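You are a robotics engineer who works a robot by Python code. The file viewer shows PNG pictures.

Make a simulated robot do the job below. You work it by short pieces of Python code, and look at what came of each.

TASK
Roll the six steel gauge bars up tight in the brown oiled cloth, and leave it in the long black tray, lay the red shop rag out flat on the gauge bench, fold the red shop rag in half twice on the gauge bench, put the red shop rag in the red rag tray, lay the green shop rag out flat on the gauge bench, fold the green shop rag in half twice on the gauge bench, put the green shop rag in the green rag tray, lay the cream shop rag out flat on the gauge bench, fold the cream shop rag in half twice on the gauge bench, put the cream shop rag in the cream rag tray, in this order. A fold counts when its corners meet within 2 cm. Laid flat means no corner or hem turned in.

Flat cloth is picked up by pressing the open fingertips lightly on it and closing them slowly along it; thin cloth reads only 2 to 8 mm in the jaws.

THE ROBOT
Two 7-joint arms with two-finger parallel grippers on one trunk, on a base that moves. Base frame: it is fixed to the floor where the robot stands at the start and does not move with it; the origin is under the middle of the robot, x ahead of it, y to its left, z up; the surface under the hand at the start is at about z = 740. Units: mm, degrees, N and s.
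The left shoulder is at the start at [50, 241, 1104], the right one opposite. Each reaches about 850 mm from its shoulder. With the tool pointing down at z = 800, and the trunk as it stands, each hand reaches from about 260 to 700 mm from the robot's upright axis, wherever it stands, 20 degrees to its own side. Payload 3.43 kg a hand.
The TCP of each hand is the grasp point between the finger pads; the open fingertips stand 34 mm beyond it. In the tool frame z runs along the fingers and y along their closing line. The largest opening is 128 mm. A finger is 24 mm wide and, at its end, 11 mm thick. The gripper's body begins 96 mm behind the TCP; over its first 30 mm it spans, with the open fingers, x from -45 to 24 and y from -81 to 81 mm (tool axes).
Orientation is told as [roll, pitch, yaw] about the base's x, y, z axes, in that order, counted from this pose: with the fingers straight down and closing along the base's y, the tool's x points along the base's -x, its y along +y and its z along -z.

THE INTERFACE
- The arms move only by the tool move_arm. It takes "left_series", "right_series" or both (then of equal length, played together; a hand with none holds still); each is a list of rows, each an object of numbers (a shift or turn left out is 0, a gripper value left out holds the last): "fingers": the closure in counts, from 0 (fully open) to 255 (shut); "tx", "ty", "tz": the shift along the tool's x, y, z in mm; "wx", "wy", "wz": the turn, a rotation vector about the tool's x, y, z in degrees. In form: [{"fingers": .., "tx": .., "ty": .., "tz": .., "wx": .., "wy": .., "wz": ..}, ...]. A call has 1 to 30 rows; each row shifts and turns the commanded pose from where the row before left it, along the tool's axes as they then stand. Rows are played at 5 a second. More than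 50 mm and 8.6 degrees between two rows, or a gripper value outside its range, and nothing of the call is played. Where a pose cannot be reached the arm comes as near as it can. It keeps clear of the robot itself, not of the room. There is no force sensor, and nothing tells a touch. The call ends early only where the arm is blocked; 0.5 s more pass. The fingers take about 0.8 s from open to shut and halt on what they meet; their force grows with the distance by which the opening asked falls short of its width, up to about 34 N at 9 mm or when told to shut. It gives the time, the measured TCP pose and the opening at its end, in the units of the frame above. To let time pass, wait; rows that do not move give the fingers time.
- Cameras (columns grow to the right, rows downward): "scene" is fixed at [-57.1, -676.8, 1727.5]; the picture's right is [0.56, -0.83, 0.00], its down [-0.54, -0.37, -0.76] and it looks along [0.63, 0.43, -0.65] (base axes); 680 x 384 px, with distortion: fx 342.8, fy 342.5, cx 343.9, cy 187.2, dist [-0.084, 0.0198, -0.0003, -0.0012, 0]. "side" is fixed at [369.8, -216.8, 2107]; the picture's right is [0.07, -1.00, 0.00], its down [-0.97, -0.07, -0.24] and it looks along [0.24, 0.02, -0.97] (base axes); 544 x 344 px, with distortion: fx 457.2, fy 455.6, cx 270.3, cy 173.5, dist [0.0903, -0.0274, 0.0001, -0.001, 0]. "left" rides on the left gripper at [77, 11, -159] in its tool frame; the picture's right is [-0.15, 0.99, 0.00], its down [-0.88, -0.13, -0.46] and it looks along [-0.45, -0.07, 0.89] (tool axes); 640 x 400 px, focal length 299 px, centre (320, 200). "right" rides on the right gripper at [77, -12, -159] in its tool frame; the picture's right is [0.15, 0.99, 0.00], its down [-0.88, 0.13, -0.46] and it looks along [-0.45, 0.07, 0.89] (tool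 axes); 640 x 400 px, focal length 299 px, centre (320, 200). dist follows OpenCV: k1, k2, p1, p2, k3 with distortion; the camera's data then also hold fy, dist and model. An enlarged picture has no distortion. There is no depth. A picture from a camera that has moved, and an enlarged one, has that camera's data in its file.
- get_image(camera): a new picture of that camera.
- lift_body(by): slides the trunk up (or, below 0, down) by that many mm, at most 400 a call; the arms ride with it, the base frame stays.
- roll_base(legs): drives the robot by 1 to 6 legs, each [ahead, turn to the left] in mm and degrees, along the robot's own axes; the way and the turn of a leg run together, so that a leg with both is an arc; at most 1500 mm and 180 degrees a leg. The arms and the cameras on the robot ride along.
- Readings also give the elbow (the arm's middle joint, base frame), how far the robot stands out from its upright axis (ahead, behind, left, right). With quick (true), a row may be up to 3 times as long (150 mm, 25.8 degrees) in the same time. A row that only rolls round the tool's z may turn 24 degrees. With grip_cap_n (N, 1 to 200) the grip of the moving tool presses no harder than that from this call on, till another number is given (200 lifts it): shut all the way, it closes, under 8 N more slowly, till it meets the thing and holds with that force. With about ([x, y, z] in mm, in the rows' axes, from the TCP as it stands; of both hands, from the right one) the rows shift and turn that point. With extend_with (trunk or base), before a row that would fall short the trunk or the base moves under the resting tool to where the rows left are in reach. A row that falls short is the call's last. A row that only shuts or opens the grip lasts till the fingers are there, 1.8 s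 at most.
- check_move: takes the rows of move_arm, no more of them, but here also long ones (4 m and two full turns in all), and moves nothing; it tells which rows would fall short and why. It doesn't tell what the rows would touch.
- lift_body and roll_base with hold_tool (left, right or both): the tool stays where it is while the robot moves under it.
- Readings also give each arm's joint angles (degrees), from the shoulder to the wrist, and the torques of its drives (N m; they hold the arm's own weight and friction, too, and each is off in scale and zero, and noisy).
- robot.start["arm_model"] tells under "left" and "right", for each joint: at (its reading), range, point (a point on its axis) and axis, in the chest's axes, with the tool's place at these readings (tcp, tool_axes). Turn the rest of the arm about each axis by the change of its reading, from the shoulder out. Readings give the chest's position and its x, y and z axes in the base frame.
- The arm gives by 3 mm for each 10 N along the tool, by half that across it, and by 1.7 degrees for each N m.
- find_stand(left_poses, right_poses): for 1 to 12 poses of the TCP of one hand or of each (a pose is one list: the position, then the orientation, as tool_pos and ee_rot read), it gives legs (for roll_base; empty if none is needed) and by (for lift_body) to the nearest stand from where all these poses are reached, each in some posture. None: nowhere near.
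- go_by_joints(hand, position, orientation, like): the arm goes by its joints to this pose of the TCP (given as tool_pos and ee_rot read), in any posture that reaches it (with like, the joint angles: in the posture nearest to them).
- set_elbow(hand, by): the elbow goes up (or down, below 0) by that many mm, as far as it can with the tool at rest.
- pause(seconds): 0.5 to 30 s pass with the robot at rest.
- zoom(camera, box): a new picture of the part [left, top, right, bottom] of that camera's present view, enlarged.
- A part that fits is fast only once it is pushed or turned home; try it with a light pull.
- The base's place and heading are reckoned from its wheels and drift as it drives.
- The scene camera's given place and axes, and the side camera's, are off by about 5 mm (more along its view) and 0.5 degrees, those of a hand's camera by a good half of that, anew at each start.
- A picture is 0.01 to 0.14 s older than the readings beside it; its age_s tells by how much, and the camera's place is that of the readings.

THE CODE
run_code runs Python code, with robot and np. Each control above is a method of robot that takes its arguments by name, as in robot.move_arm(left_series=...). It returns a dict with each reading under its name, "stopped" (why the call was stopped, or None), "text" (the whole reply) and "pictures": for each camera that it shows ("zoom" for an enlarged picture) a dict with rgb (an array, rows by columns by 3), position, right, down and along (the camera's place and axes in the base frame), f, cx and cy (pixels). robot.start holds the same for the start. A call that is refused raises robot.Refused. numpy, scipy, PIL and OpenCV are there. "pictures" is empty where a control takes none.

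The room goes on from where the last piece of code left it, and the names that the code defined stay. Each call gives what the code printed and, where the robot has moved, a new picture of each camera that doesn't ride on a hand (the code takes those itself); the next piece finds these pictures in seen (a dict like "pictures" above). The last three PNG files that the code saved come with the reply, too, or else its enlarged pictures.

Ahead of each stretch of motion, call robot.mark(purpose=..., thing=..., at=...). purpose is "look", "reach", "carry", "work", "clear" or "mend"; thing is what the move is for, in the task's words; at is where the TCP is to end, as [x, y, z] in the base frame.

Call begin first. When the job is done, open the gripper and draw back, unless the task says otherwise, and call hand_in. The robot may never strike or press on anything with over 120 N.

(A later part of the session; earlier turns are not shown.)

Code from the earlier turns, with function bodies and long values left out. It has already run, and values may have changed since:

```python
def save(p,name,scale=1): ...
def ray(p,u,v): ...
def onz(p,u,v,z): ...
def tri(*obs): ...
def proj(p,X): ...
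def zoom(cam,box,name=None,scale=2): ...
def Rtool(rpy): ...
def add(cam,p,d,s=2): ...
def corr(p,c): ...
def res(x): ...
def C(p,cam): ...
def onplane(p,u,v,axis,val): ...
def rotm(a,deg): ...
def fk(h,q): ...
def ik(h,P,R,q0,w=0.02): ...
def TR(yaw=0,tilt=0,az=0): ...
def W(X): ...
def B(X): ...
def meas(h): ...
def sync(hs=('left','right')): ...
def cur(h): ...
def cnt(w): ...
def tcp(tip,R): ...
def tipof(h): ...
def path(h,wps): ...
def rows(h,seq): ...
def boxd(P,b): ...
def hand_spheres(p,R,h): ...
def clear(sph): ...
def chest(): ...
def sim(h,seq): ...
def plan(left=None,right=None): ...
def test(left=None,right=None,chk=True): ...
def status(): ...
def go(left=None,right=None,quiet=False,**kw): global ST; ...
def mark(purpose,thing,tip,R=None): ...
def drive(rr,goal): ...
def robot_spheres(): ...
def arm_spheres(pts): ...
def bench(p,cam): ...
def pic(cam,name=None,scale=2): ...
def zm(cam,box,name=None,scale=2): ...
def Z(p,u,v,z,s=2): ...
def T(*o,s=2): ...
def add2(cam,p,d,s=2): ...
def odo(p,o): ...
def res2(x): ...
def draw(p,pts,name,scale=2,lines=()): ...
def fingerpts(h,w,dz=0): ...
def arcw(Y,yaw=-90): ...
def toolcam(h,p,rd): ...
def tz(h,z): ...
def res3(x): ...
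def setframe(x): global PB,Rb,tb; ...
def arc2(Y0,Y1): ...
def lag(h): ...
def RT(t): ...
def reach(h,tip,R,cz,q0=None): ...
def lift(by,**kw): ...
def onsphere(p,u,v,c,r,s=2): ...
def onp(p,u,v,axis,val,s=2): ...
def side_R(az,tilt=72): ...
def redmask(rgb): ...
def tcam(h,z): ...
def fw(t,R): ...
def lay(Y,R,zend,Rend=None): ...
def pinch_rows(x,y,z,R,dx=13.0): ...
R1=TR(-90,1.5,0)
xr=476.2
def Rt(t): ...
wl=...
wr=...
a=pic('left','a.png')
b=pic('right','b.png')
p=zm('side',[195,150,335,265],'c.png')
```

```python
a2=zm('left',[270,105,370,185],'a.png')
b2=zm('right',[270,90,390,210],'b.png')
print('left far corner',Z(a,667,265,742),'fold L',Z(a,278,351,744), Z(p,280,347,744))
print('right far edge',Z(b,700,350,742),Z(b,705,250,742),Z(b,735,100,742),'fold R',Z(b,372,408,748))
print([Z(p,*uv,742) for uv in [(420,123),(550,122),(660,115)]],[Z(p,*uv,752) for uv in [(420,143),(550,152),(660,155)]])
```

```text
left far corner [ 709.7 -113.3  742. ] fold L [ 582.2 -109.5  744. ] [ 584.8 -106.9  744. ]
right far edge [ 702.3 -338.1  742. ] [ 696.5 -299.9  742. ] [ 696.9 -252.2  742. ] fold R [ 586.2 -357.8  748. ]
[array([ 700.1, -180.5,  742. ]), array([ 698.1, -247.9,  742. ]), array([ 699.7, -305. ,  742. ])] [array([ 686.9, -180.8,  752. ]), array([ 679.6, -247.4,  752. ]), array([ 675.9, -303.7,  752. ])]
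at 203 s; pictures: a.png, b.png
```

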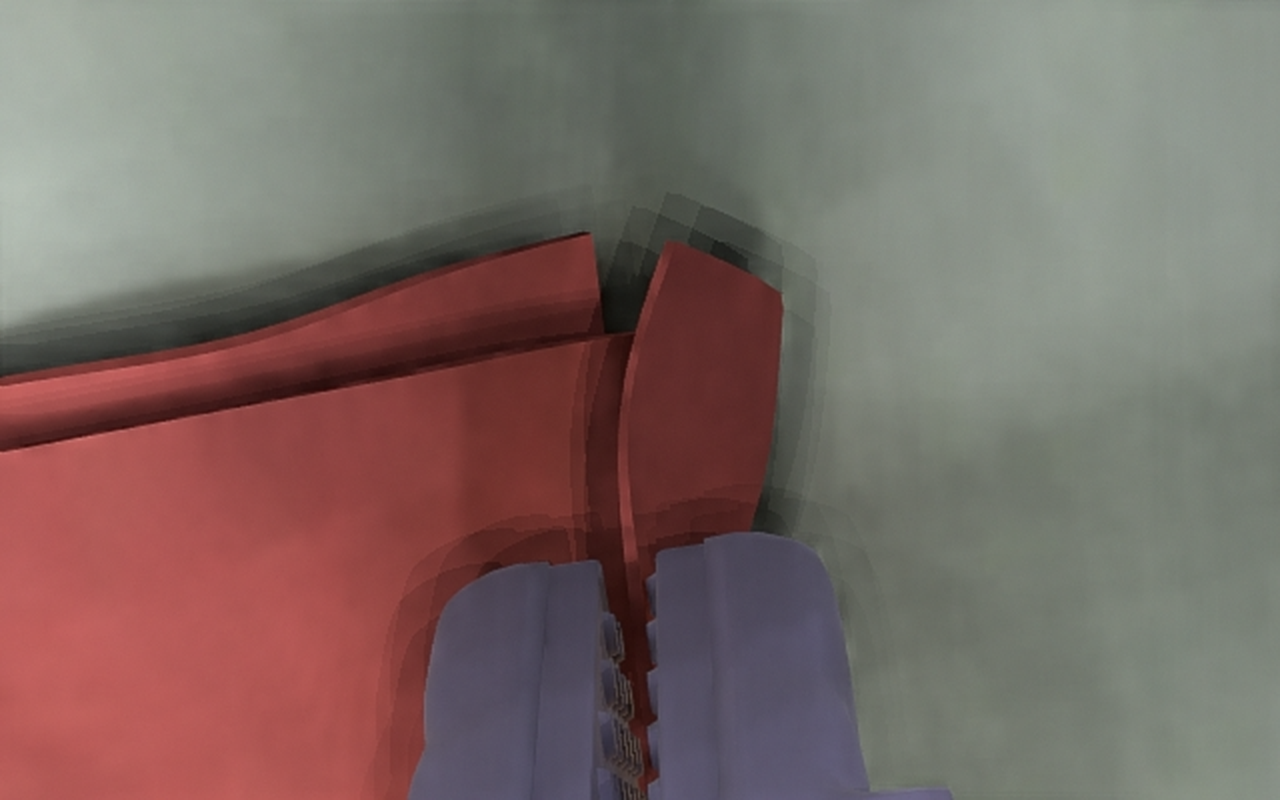

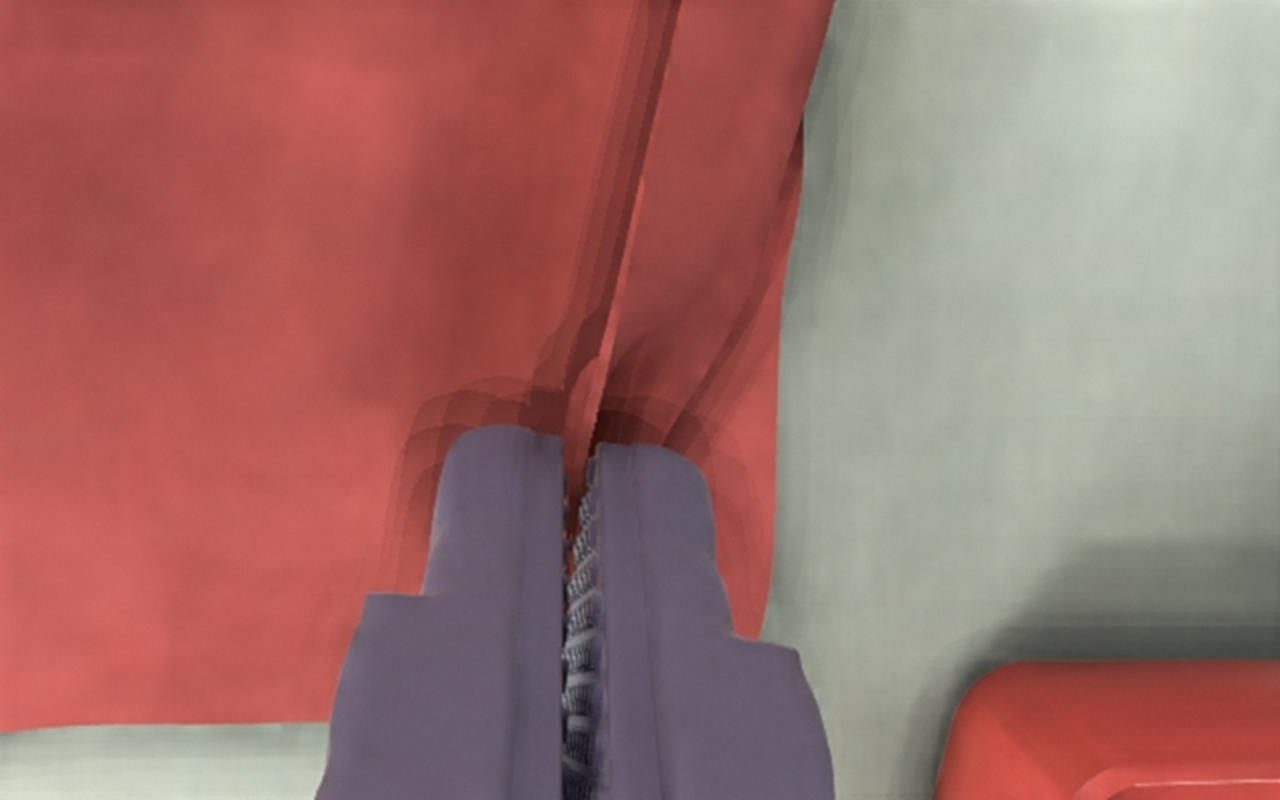

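```python
print('bottom corner',Z(a2,590,233,746),'curl front',Z(a2,780,292,748),'hem corner',Z(a2,670,243,759))
wl=[((655,-134.5,802),Rt(20),3),((590,-134.5,874),Rt(17),4),((556,-134.5,852),Rt(14),3),((586,-134.5,848),Rt(15),3),((640,-134.5,795),Rt(17),4),((684,-134.5,752),Rt(16),4)]
wr=[((648,-329.5,796),Rt(17),3),((593,-329.5,858),Rt(17),4),((562,-329.5,837),Rt(14),3),((590,-329.5,834),Rt(15),3),((636,-329.5,788),Rt(16),4),((672,-329.5,753),Rt(15),4)]
test(left=wl,right=wr)
```

```text
bottom corner [ 695.4 -106.3  746. ] curl front [ 707.7 -112.9  748. ] hem corner [ 696.7 -104.9  759. ]
 sim left ik err 0.0 clearance (46, 'shelf', 8, 2) q end [ 57.  28. -77.  94.  46. -81. -25.] j4 94.0 126.0 |j6| 103.0 |j7| 25.0
 sim right ik err 0.0 clearance (28, 'shelf', 26, 20) q end [  90.   19. -122.   93. -110.   56.   -6.] j4 93.0 122.0 |j6| 67.0 |j7| 11.0
  left 21 rows, max step 29.3 mm 1.0 deg
  right 21 rows, max step 25.1 mm 1.0 deg
  hand-hand gap (37, 7)
   every row is in reach
at 203 s; pictures: scene, side
```

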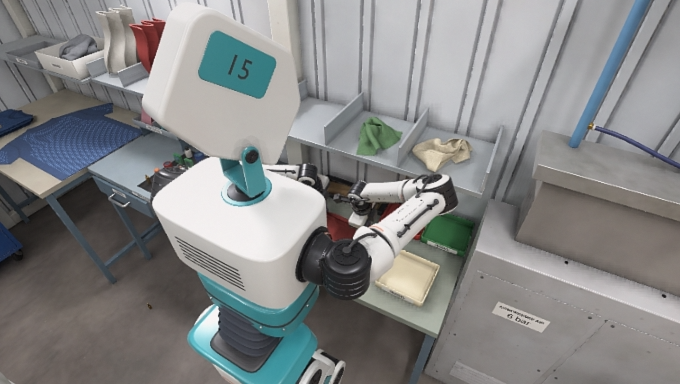

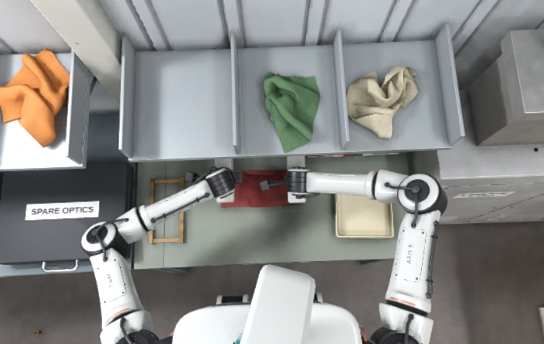

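```python
mark('mend','red shop rag',(684,-134.5,752))
go(left=wl[:3],right=wr[:3])
a=pic('left','a.png')
b=pic('right','b.png')
p=zm('side',[195,150,335,265],'c.png')
```

```text
t 205.5
left tip [ 555.6 -134.6  853.5] err [-0.6 -0.1  1.5] 0.3deg w 2.3 elbow [ 454.  157. 1052.] q [  60.   34.  -73.  127.   55. -102.   -7.]
right tip [ 561.2 -328.6  838.7] err [-0.8  1.   1.7] 0.5deg w 1.9 elbow [ 498. -599. 1229.] q [ 101.   25. -118.  122. -109.   67.   12.]
at 206 s; pictures: scene, side, a.png, b.png, c.png
```

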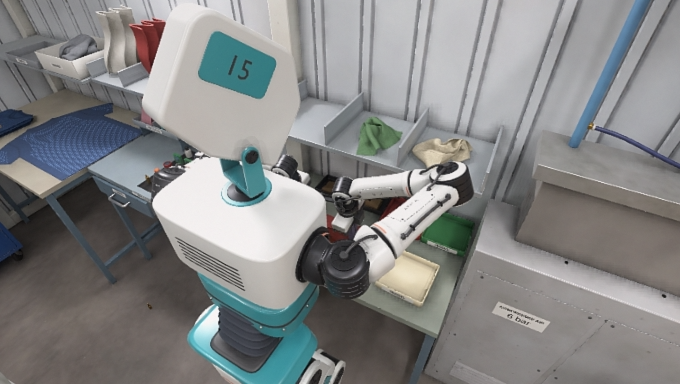

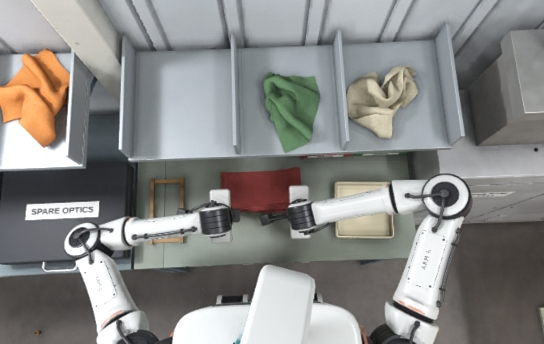

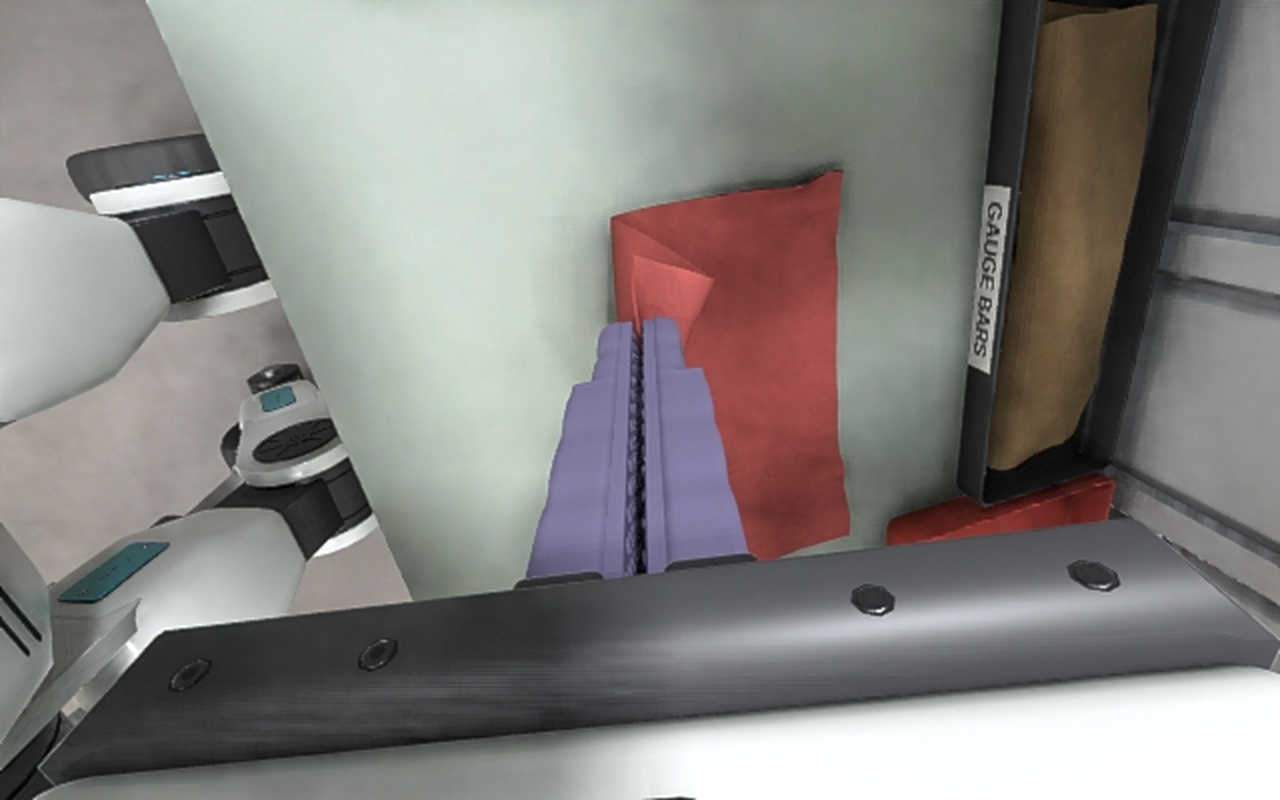

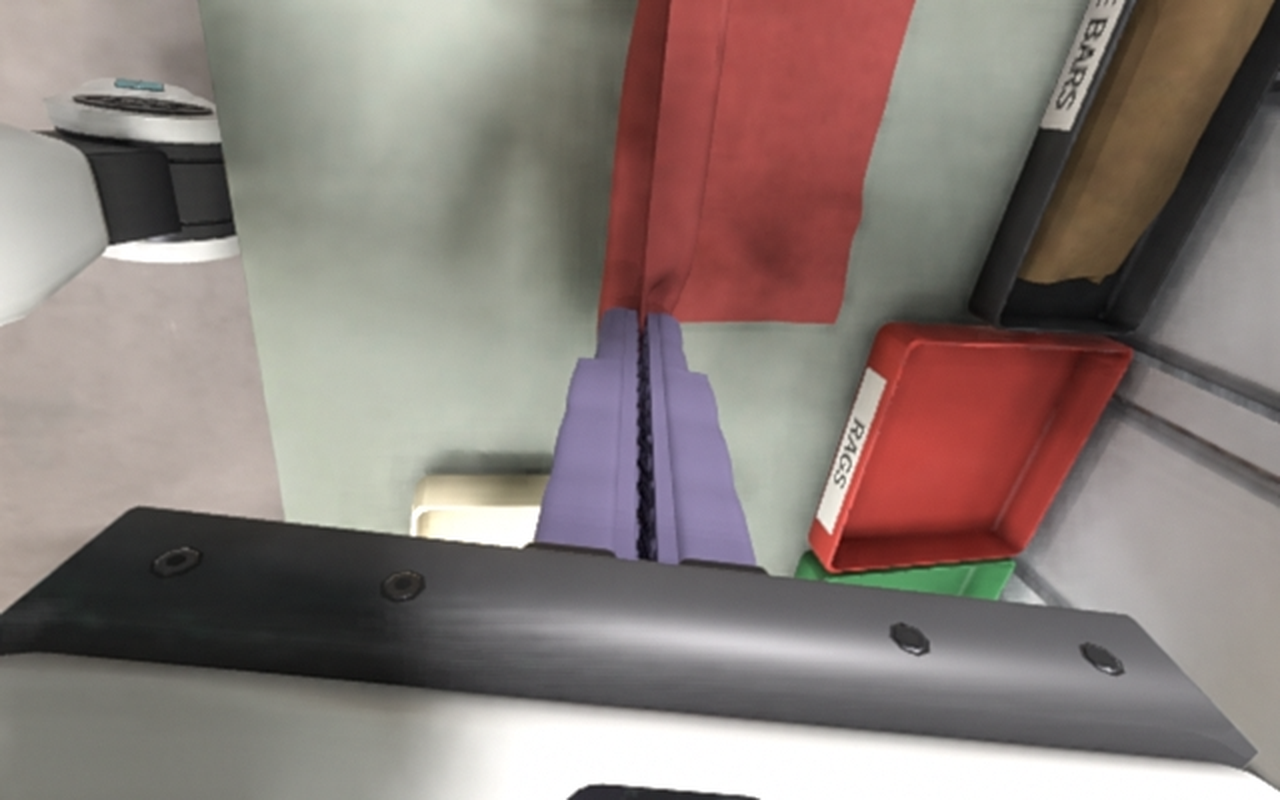

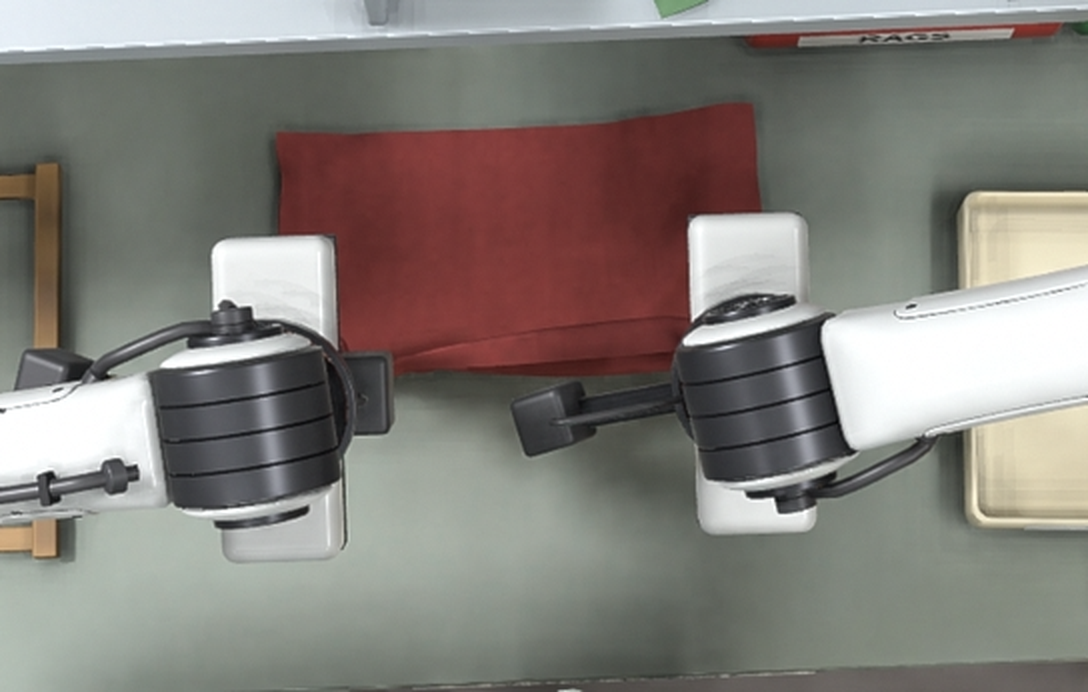

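```python
print('foot L',Z(a,612,217,745),Z(a,625,213,742),'FL',Z(a,842,170,746),'FR',Z(a,849,535,742),Z(b,836,323,742))
print('foot R',Z(b,599,325,748),Z(b,612,170,748),Z(b,637,0,748))
print('kink',onp(a,712,280,1,-105),'hem corner',onp(a,634,257,1,-103))
print([Z(p,*uv,748) for uv in [(420,372),(550,377),(660,372)]])
a2=zm('left',[280,70,440,190],'a.png')
b2=zm('right',[270,80,430,190],'b.png')
```

```text
foot L [ 573.  -106.5  745. ] [ 580.3 -106.4  742. ] FL [ 695.8 -106.6  746. ] FR [ 702.3 -353.3  742. ] [ 702.1 -352.4  742. ]
foot R [ 565.9 -357.5  748. ] [ 563.9 -285.1  748. ] [ 566.3 -221.8  748. ]
kink [ 572.8 -105.   886.1] hem corner [ 559.6 -103.   849. ]
[array([ 568.7, -177.9,  748. ]), array([ 563.7, -243.4,  748. ]), array([ 564.2, -298.9,  748. ])]
at 206 s; pictures: a.png, b.png
```

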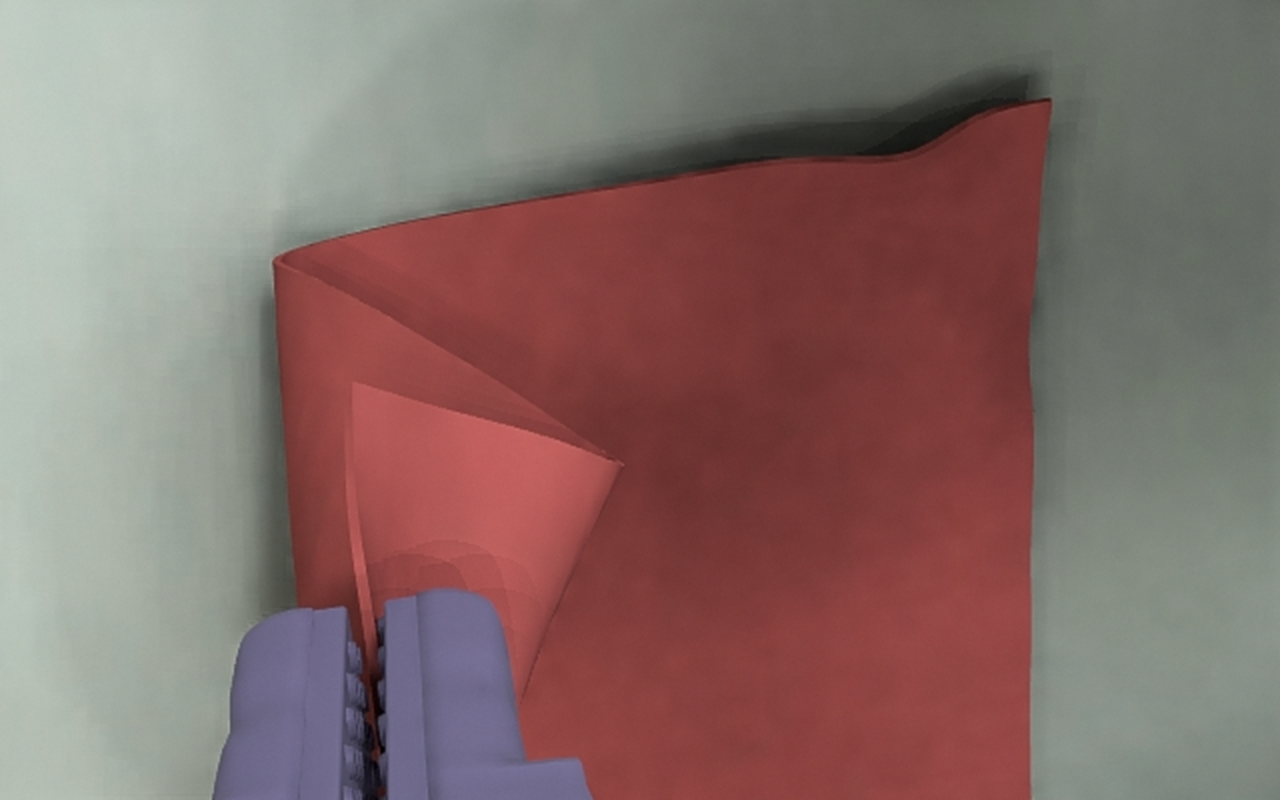

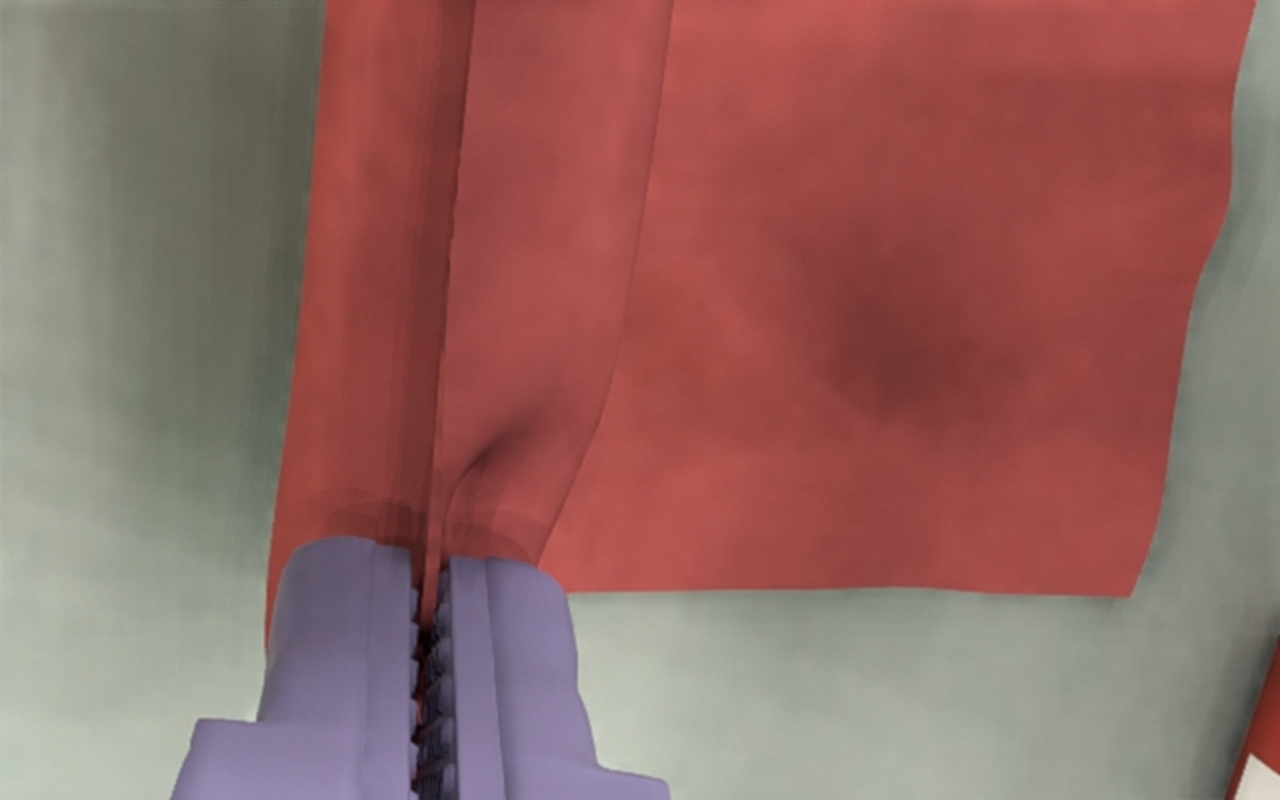

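```python
print(onsphere(a,712,280,np.array([559.6,-103,849]),38.4), onsphere(a,712,280,np.array([559.6,-103,849]),28))
wl=[((605,-134.5,810),Rt(14),4),((654,-134.5,769),Rt(10),4),((668,-134.5,768),Rt(9),2),((682,-134.5,761),Rt(8),2),((690,-134.5,749),Rt(7),2)]
wr=[((610,-329.5,801),Rt(15),4),((655,-329.5,765),Rt(14),4),((668,-329.5,761),Rt(13),2),((677,-329.5,756),Rt(13),2),((683,-329.5,750),Rt(13),2)]
test(left=wl,right=wr)
```

```text
[ 590.2 -121.   834.3] [ 584.4 -115.7  851.5]
 sim left ik err 0.0 clearance (29, 'shelf', 8, 9) q end [ 59.  23. -75.  82.  56. -84. -33.] j4 82.0 124.0 |j6| 101.0 |j7| 33.0
 sim right ik err 0.0 clearance (18, 'shelf', 25, 13) q end [  89.   19. -121.   89. -105.   56.  -12.] j4 89.0 121.0 |j6| 66.0 |j7| 12.0
  left 14 rows, max step 19.1 mm 1.0 deg
  right 14 rows, max step 17.3 mm 0.5 deg
  hand-hand gap (38, 0)
   every row is in reach
at 206 s; pictures: scene, side
```

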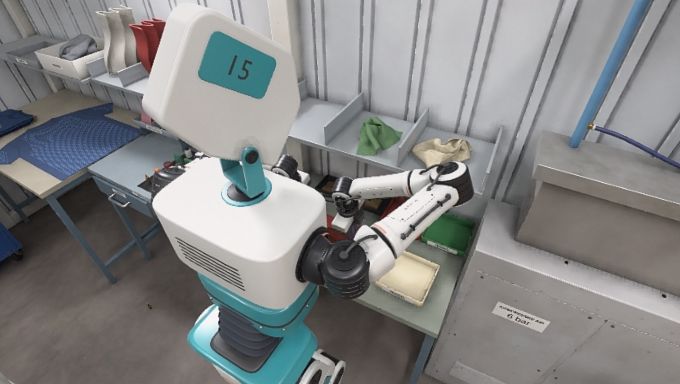

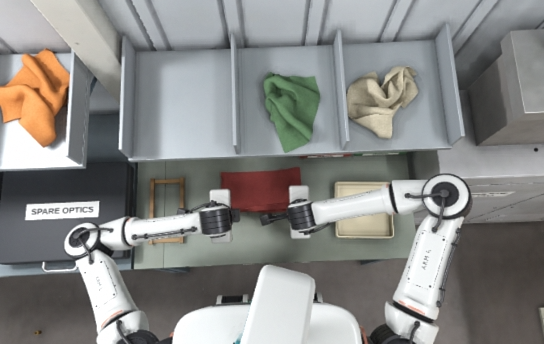

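```python
wr[2]=((668,-329.5,761),Rt(14),2);wr[3]=((677,-329.5,756),Rt(14),2);wr[4]=((683,-329.5,750),Rt(14),2)
mark('work','red shop rag',(690,-134.5,749))
go(left=wl,right=wr)
a=zm('left',[130,100,390,260],'a.png')
b=zm('right',[160,70,400,230],'b.png')
p=zm('side',[195,150,335,265],'c.png')
```

```text
t 209.1
left tip [ 689.6 -134.1  752.3] err [-0.8  0.4  3.3] 0.6deg w 2.3 elbow [ 477.  103. 1037.] q [ 60.  24. -75.  83.  56. -84. -33.]
right tip [ 682.8 -327.8  750.7] err [-0.1  1.8  0.8] 0.2deg w 1.9 elbow [ 515. -567. 1167.] q [  89.   18. -121.   90. -106.   56.  -10.]
at 209 s; pictures: scene, side, a.png, b.png, c.png
```

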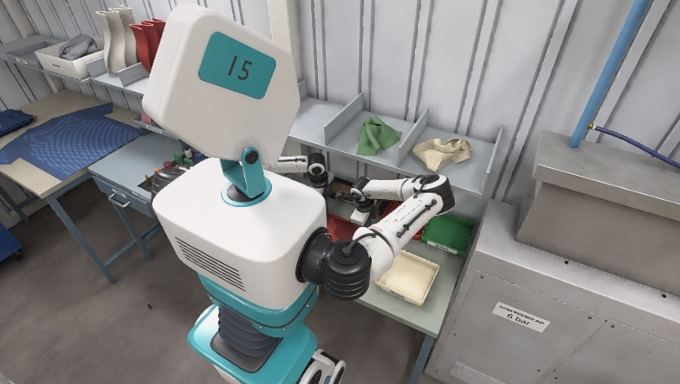

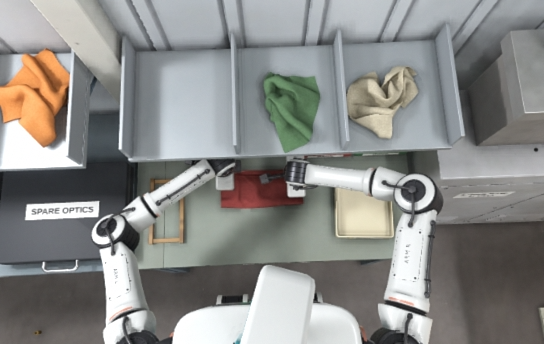

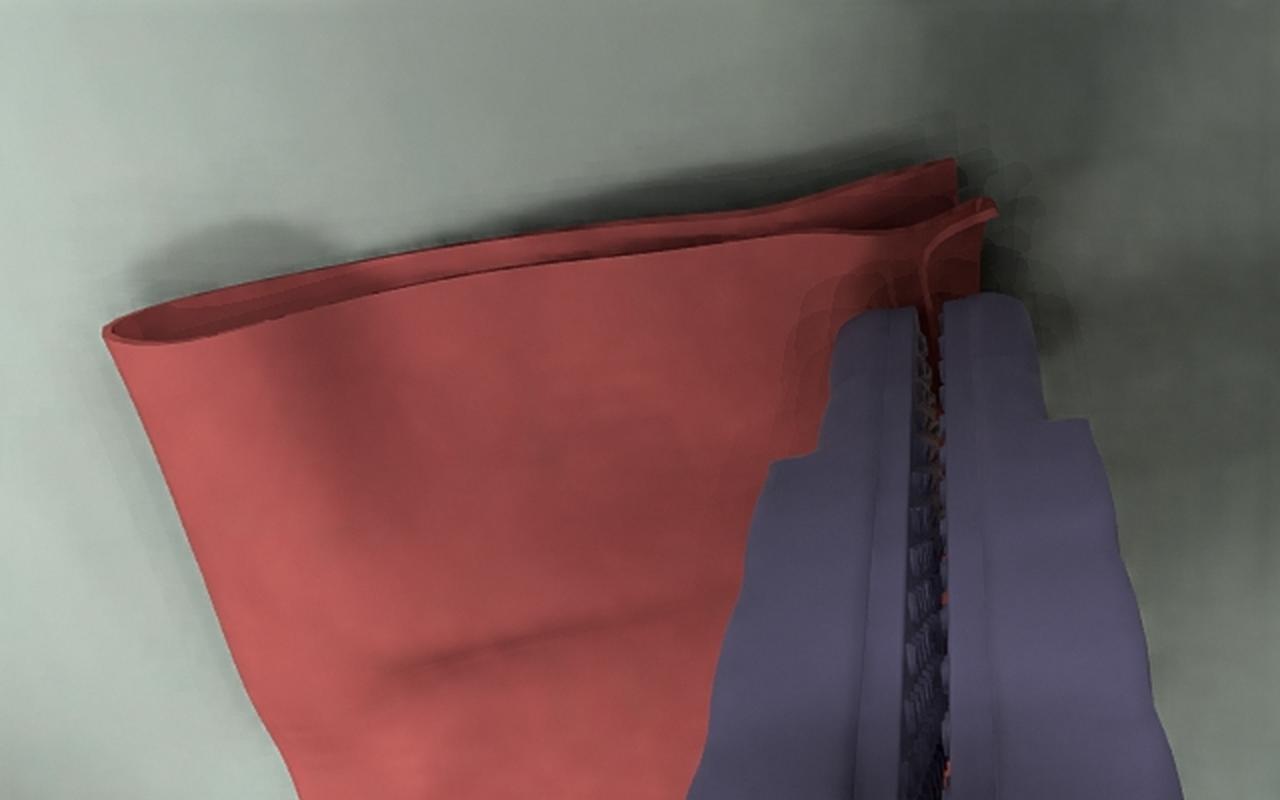

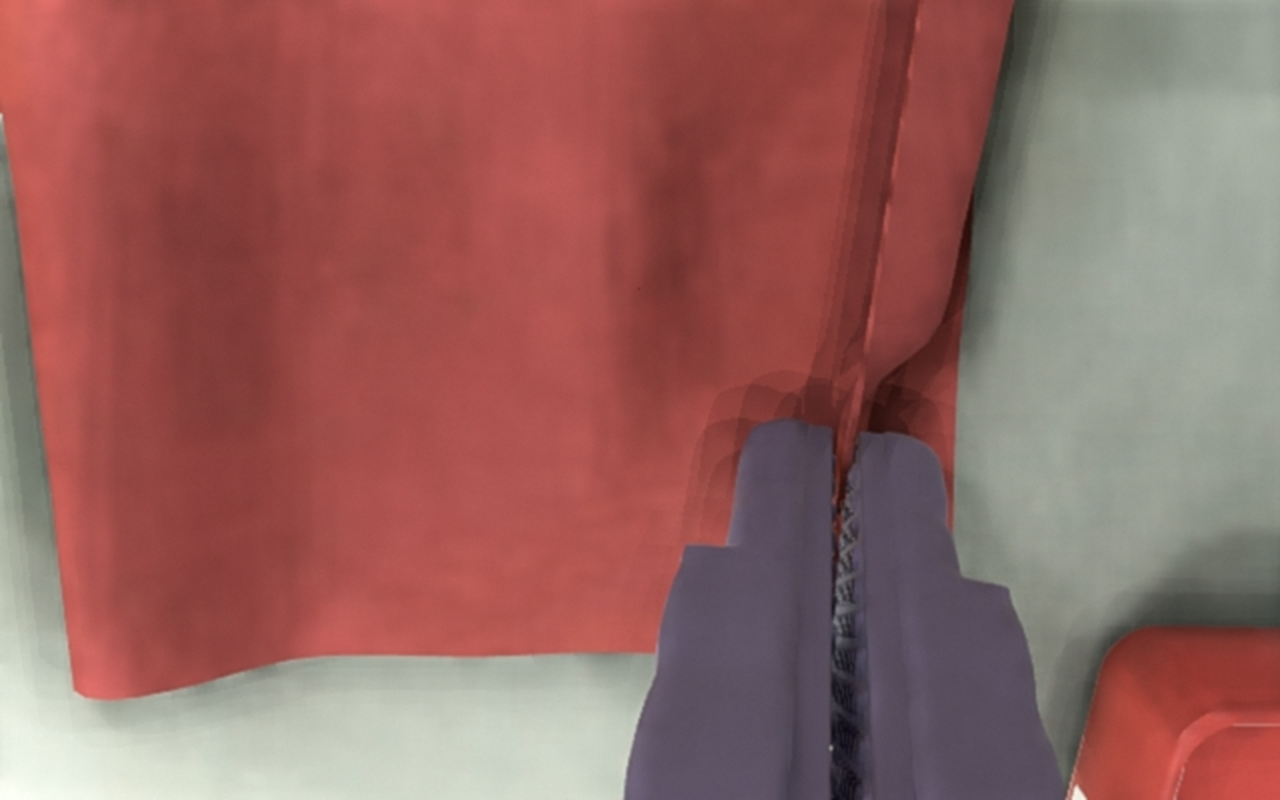

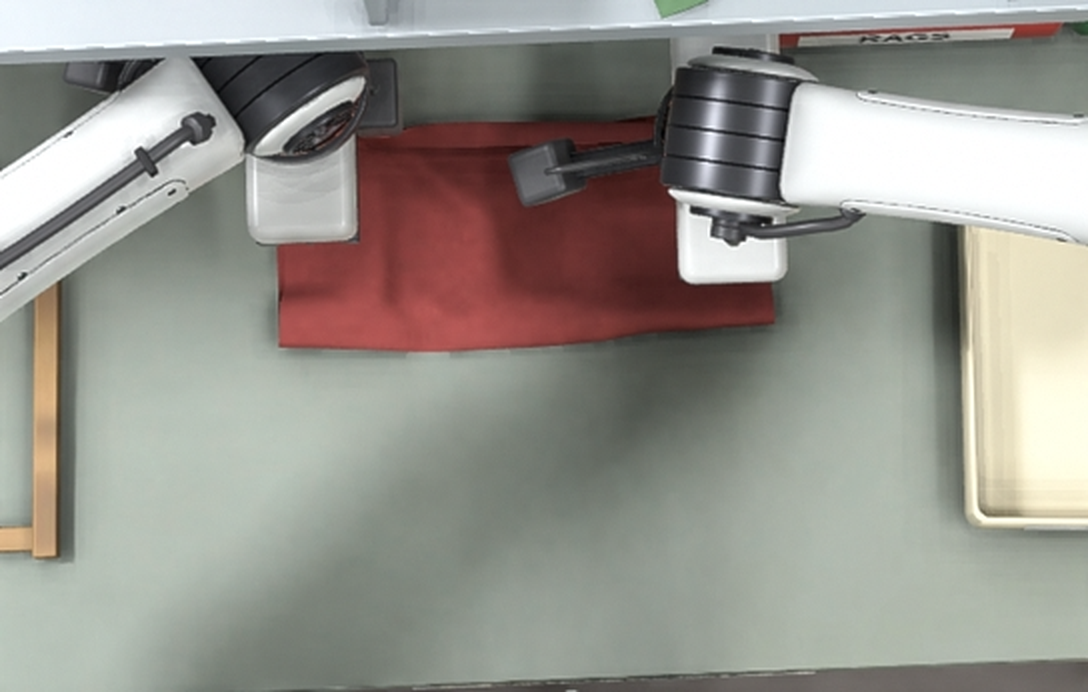

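```python
print('fold L',T((a,103,332),(p,280,347)),Z(a,103,332,748))
print('bottom corner',Z(a,955,158,745),'top corner',[Z(a,998,212,z) for z in (748,752,756,760)])
print('top edge',[Z(a,*uv,746) for uv in [(300,318),(550,264),(800,234),(900,230),(960,205)]])
print('bot edge',[Z(a,*uv,742) for uv in [(300,268),(550,225),(750,206)]])
print('fold R',T((b,74,690),(p,775,322)),Z(b,74,690,750))
print('R curl front',[Z(b,*uv,750) for uv in [(1012,0),(975,190),(935,330)]],'hem',[Z(b,*uv,760) for uv in [(920,0),(888,200),(866,350)]],'bottom',Z(b,953,520,742))
print([Z(p,*uv,748) for uv in [(280,347),(420,351),(550,346),(660,331),(775,322)]])
a2=zm('left',[285,115,365,175],'a.png')
```

```text
fold L (array([ 583.6, -107.5,  750.6]), array([0.1, 0.1])) [ 582.3 -108.1  748. ]
bottom corner [ 696.4 -106.3  745. ] top corner [array([ 700.9, -113.8,  748. ]), array([ 700.3, -112.7,  752. ]), array([ 699.8, -111.5,  756. ]), array([ 699.3, -110.4,  760. ])]
top edge [array([ 606.3, -111.5,  746. ]), array([ 640.2, -110.4,  746. ]), array([ 673.9, -112.5,  746. ]), array([ 687.4, -114.4,  746. ]), array([ 696.1, -112.5,  746. ])]
bot edge [array([ 607.2, -105.9,  742. ]), array([ 640.9, -106.2,  742. ]), array([ 667.9, -108.5,  742. ])]
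fold R (array([ 585.8, -357.2,  753.1]), array([1.1, 1.1])) [ 584.3 -358.2  750. ]
R curl front [array([ 693.6, -262.3,  750. ]), array([ 693.3, -284.6,  750. ]), array([ 691.3, -302.9,  750. ])] hem [array([ 679.1, -263.1,  760. ]), array([ 679. , -285.1,  760. ]), array([ 679.2, -303.3,  760. ])] bottom [ 702. -333.  742.]
[array([ 584.1, -107.3,  748. ]), array([ 579.4, -178.1,  748. ]), array([ 579.5, -243.9,  748. ]), array([ 585.1, -299.8,  748. ]), array([ 587.6, -358.3,  748. ])]
at 209 s; pictures: a.png
```

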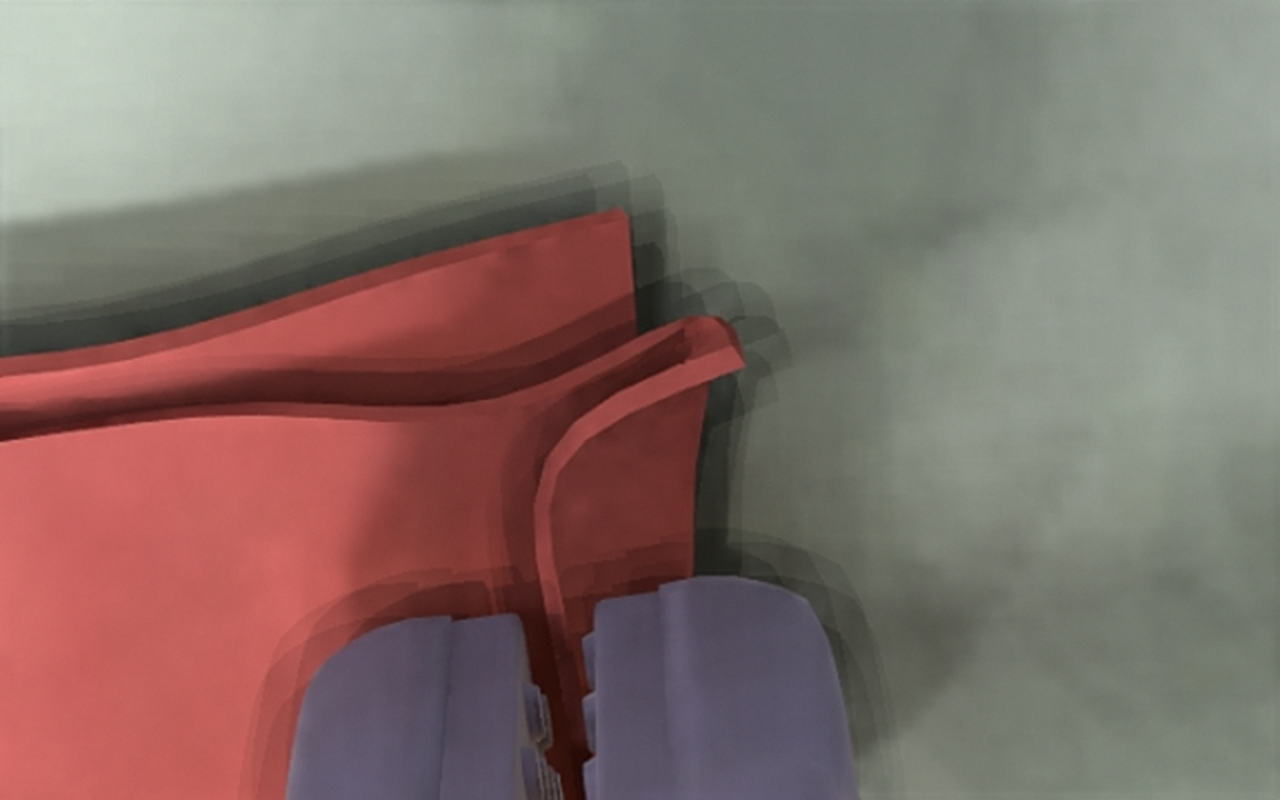

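```python
wl=[((650,-134,792),Rt(11),3),((596,-133.5,846),Rt(12),3),((568,-133,840),Rt(10),2),((618,-132.5,790),Rt(8),4),((658,-132.5,756),Rt(7),3),((673,-132.5,749),Rt(7),2)]
wr=[((645,-329,789),Rt(14),3),((597,-328,836),Rt(14),3),((572,-327.5,828),Rt(12),2),((618,-327.5,784),Rt(12),4),((654,-327.5,756),Rt(13),3),((667,-327.5,750),Rt(13),2)]
test(left=wl,right=wr,chk=False)
mark('mend','red shop rag',(673,-132.5,749))
go(left=wl,right=wr)
a=zm('left',[130,100,390,260],'a.png')
b=zm('right',[160,70,400,230],'b.png')
p=zm('side',[195,150,335,265],'c.png')
```

```text
sim left ik err 0.0 clearance (19, 'shelf', 8, 2) q end [ 58.  25. -75.  87.  56. -85. -31.] j4 87.0 120.0 |j6| 100.0 |j7| 31.0
 sim right ik err 0.0 clearance (21, 'shelf', 26, 0) q end [  90.   19. -121.   92. -107.   56.   -8.] j4 92.0 118.0 |j6| 65.0 |j7| 8.0
  left 17 rows, max step 29.6 mm 1.3 deg
  right 17 rows, max step 25.8 mm 1.0 deg
  hand-hand gap (39, 6)
t 213.0
left tip [ 673.5 -131.9  752.1] err [0.5 0.6 3.1] 0.1deg w 2.3 elbow [ 470.  112. 1037.] q [ 58.  25. -74.  87.  55. -85. -31.]
right tip [ 665.3 -327.   750.5] err [-1.7  0.4  0.5] 0.4deg w 1.9 elbow [ 515. -567. 1168.] q [  89.   19. -121.   92. -107.   56.   -8.]
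at 213 s; pictures: scene, side, a.png, b.png, c.png
```

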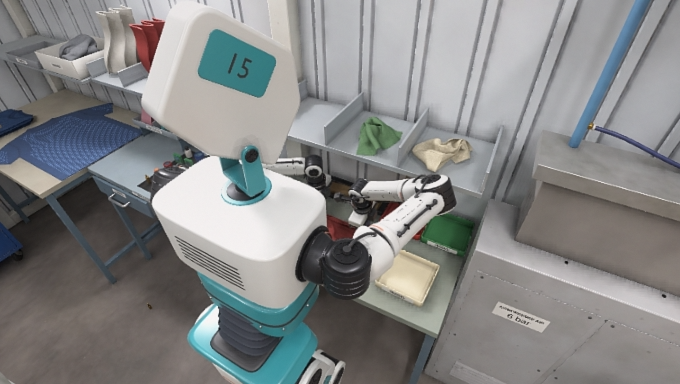

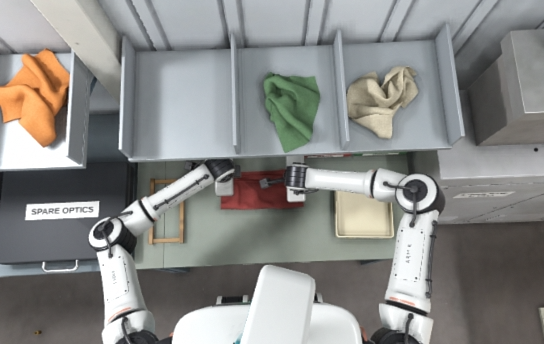

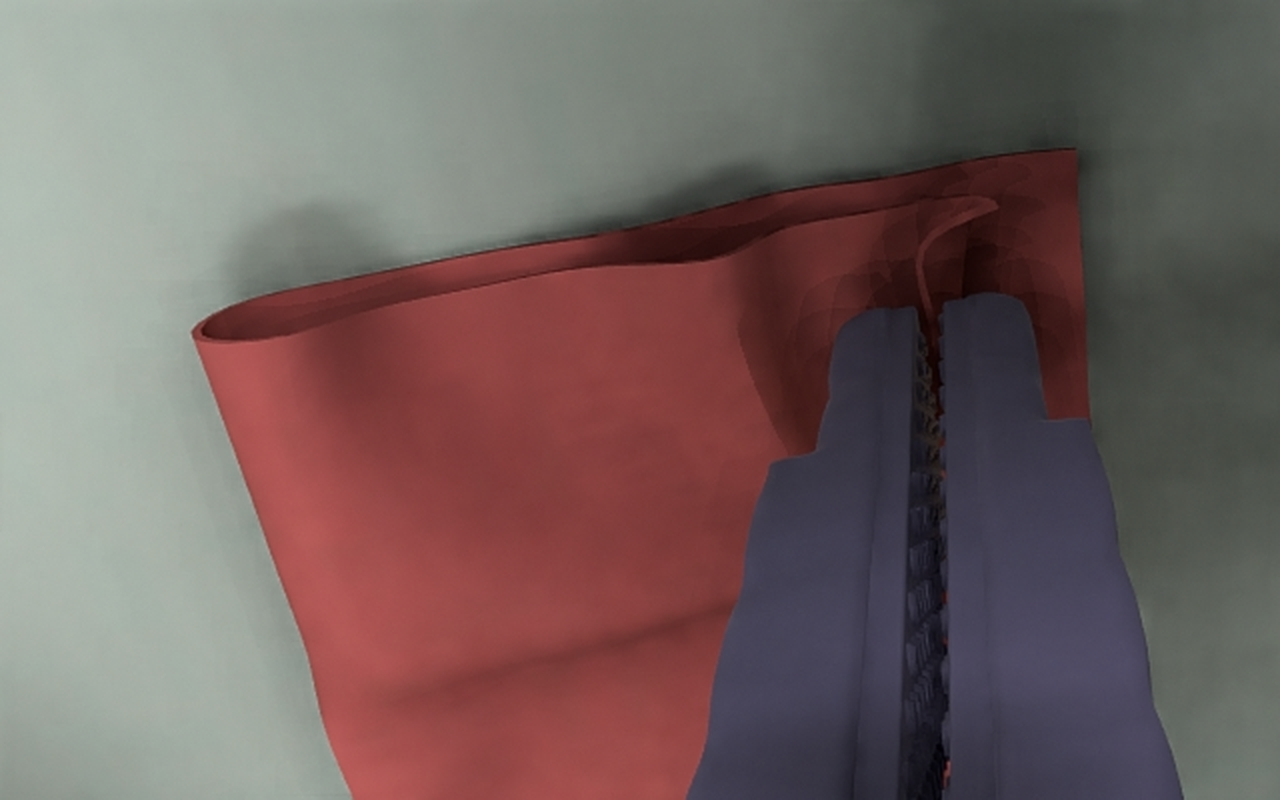

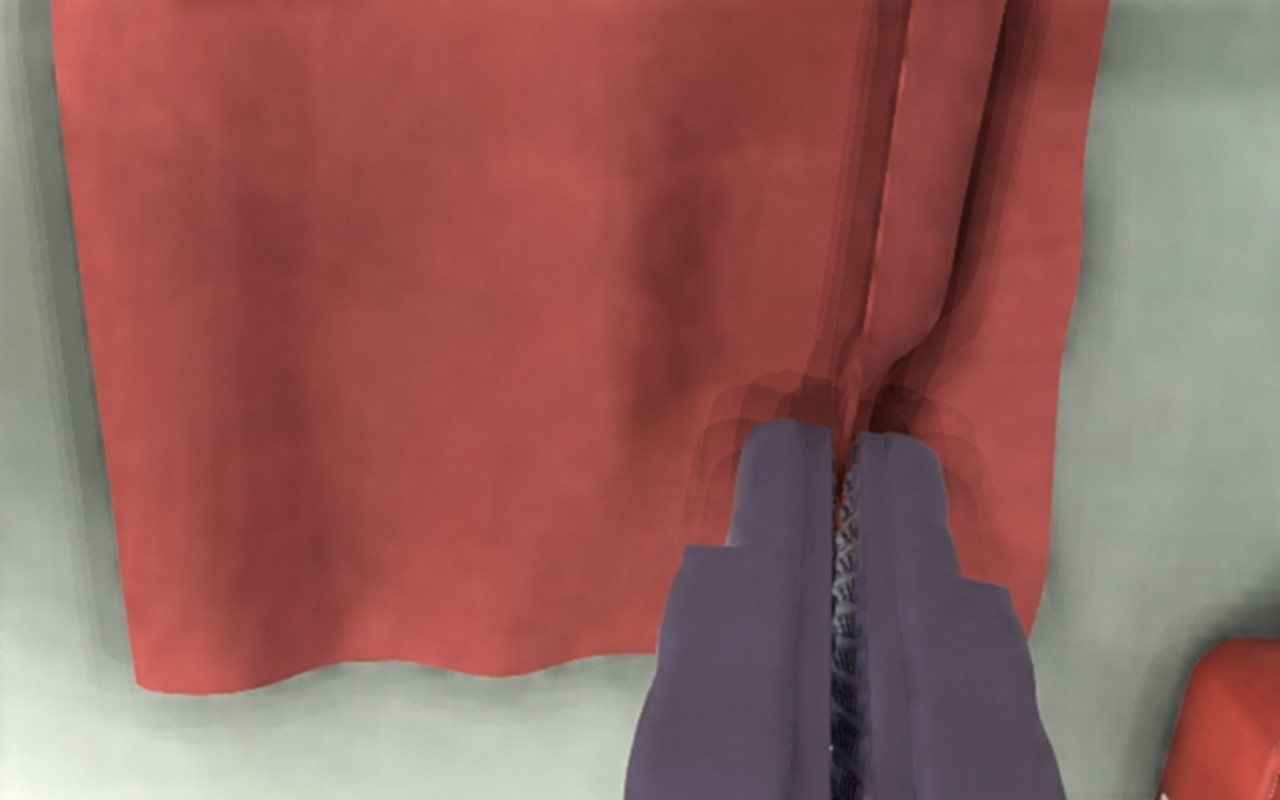

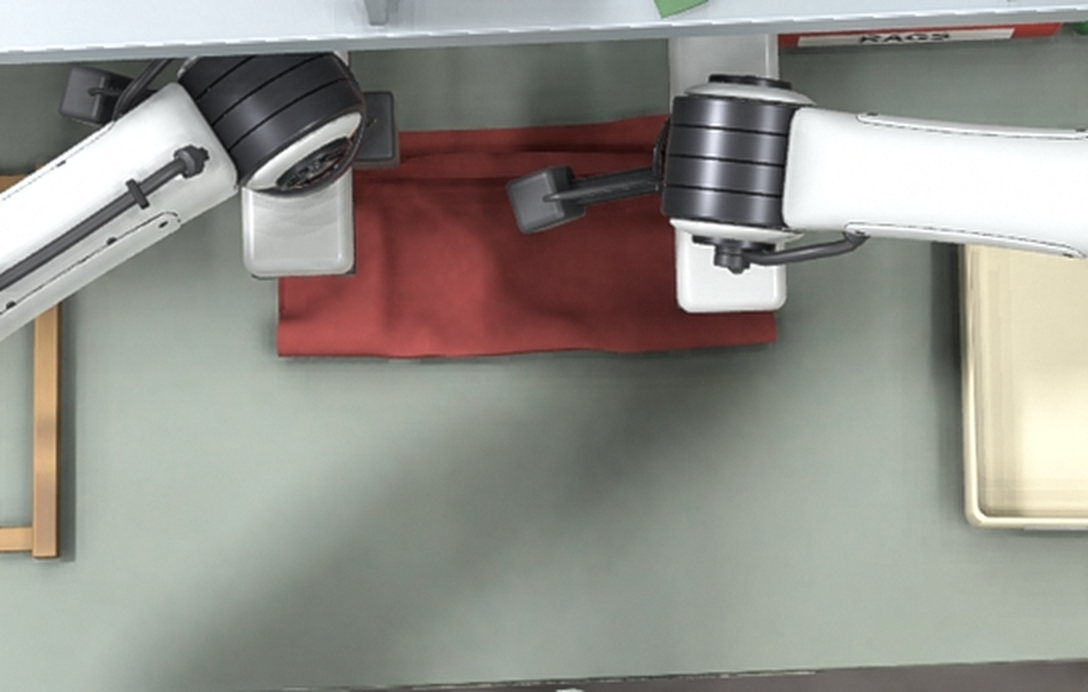

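```python
wl=[((688,-132.5,751),Rt(8),3,[12,22,32]),((700,-132.5,750),Rt(9),2),((708,-132.5,744),Rt(10),2),(None,None,1),((706,-132.5,762),Rt(12),2)]
wr=[((683,-327.5,755),Rt(17),3,[12,23,34]),((697,-327.5,756),Rt(20),2),((707,-327.5,751.5),Rt(20),2),(None,None,1),((700,-327.5,768),Rt(21),2)]
test(left=wl,right=wr)
```

```text
sim left ik err 0.0 clearance (34, 'shelf', 28, 9) q end [ 59.  25. -74.  85.  52. -83. -32.] j4 80.0 86.0 |j6| 85.0 |j7| 34.0
 sim right ik err 0.0 clearance (23, 'shelf', 25, 6) q end [  91.   19. -122.   94. -116.   55.   -2.] j4 89.0 94.0 |j6| 56.0 |j7| 7.0
  left 10 rows, max step 9.7 mm 1.0 deg
  right 10 rows, max step 9.6 mm 1.5 deg
  hand-hand gap (50, 0)
   every row is in reach
at 213 s; pictures: scene, side
```

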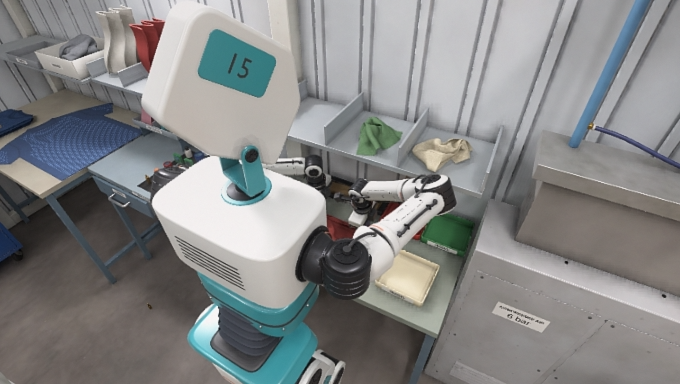

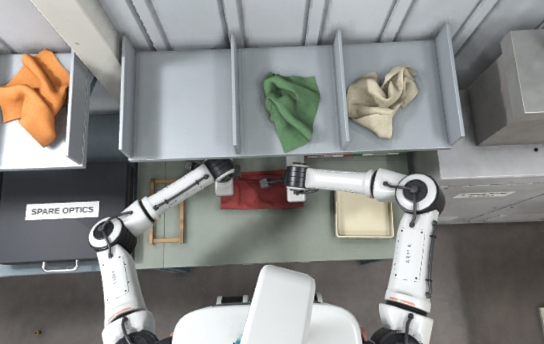

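```python
mark('work','red shop rag',(708,-132.5,744))
go(left=[(None,None,1,11),((688,-132.5,751),Rt(8),3,[22,32,32])],right=[(None,None,1,12),((683,-327.5,755),Rt(17),3,[23,34,34])])
a=zm('left',[200,100,420,240],'a.png')
b=zm('right',[200,70,440,230],'b.png')
p=zm('side',[195,150,335,265],'c.png')
```

```text
t 214.7
left tip [ 688.  -132.4  752.2] err [-0.  -0.1  1.2] 0.3deg w 32.2 elbow [ 475.  106. 1035.] q [ 58.  24. -74.  84.  54. -84. -33.]
right tip [ 682.1 -326.6  757. ] err [-0.7  0.9  2. ] 0.5deg w 33.8 elbow [ 517. -567. 1173.] q [  90.   19. -121.   92. -112.   55.   -5.]
at 215 s; pictures: scene, side, a.png, b.png, c.png
```

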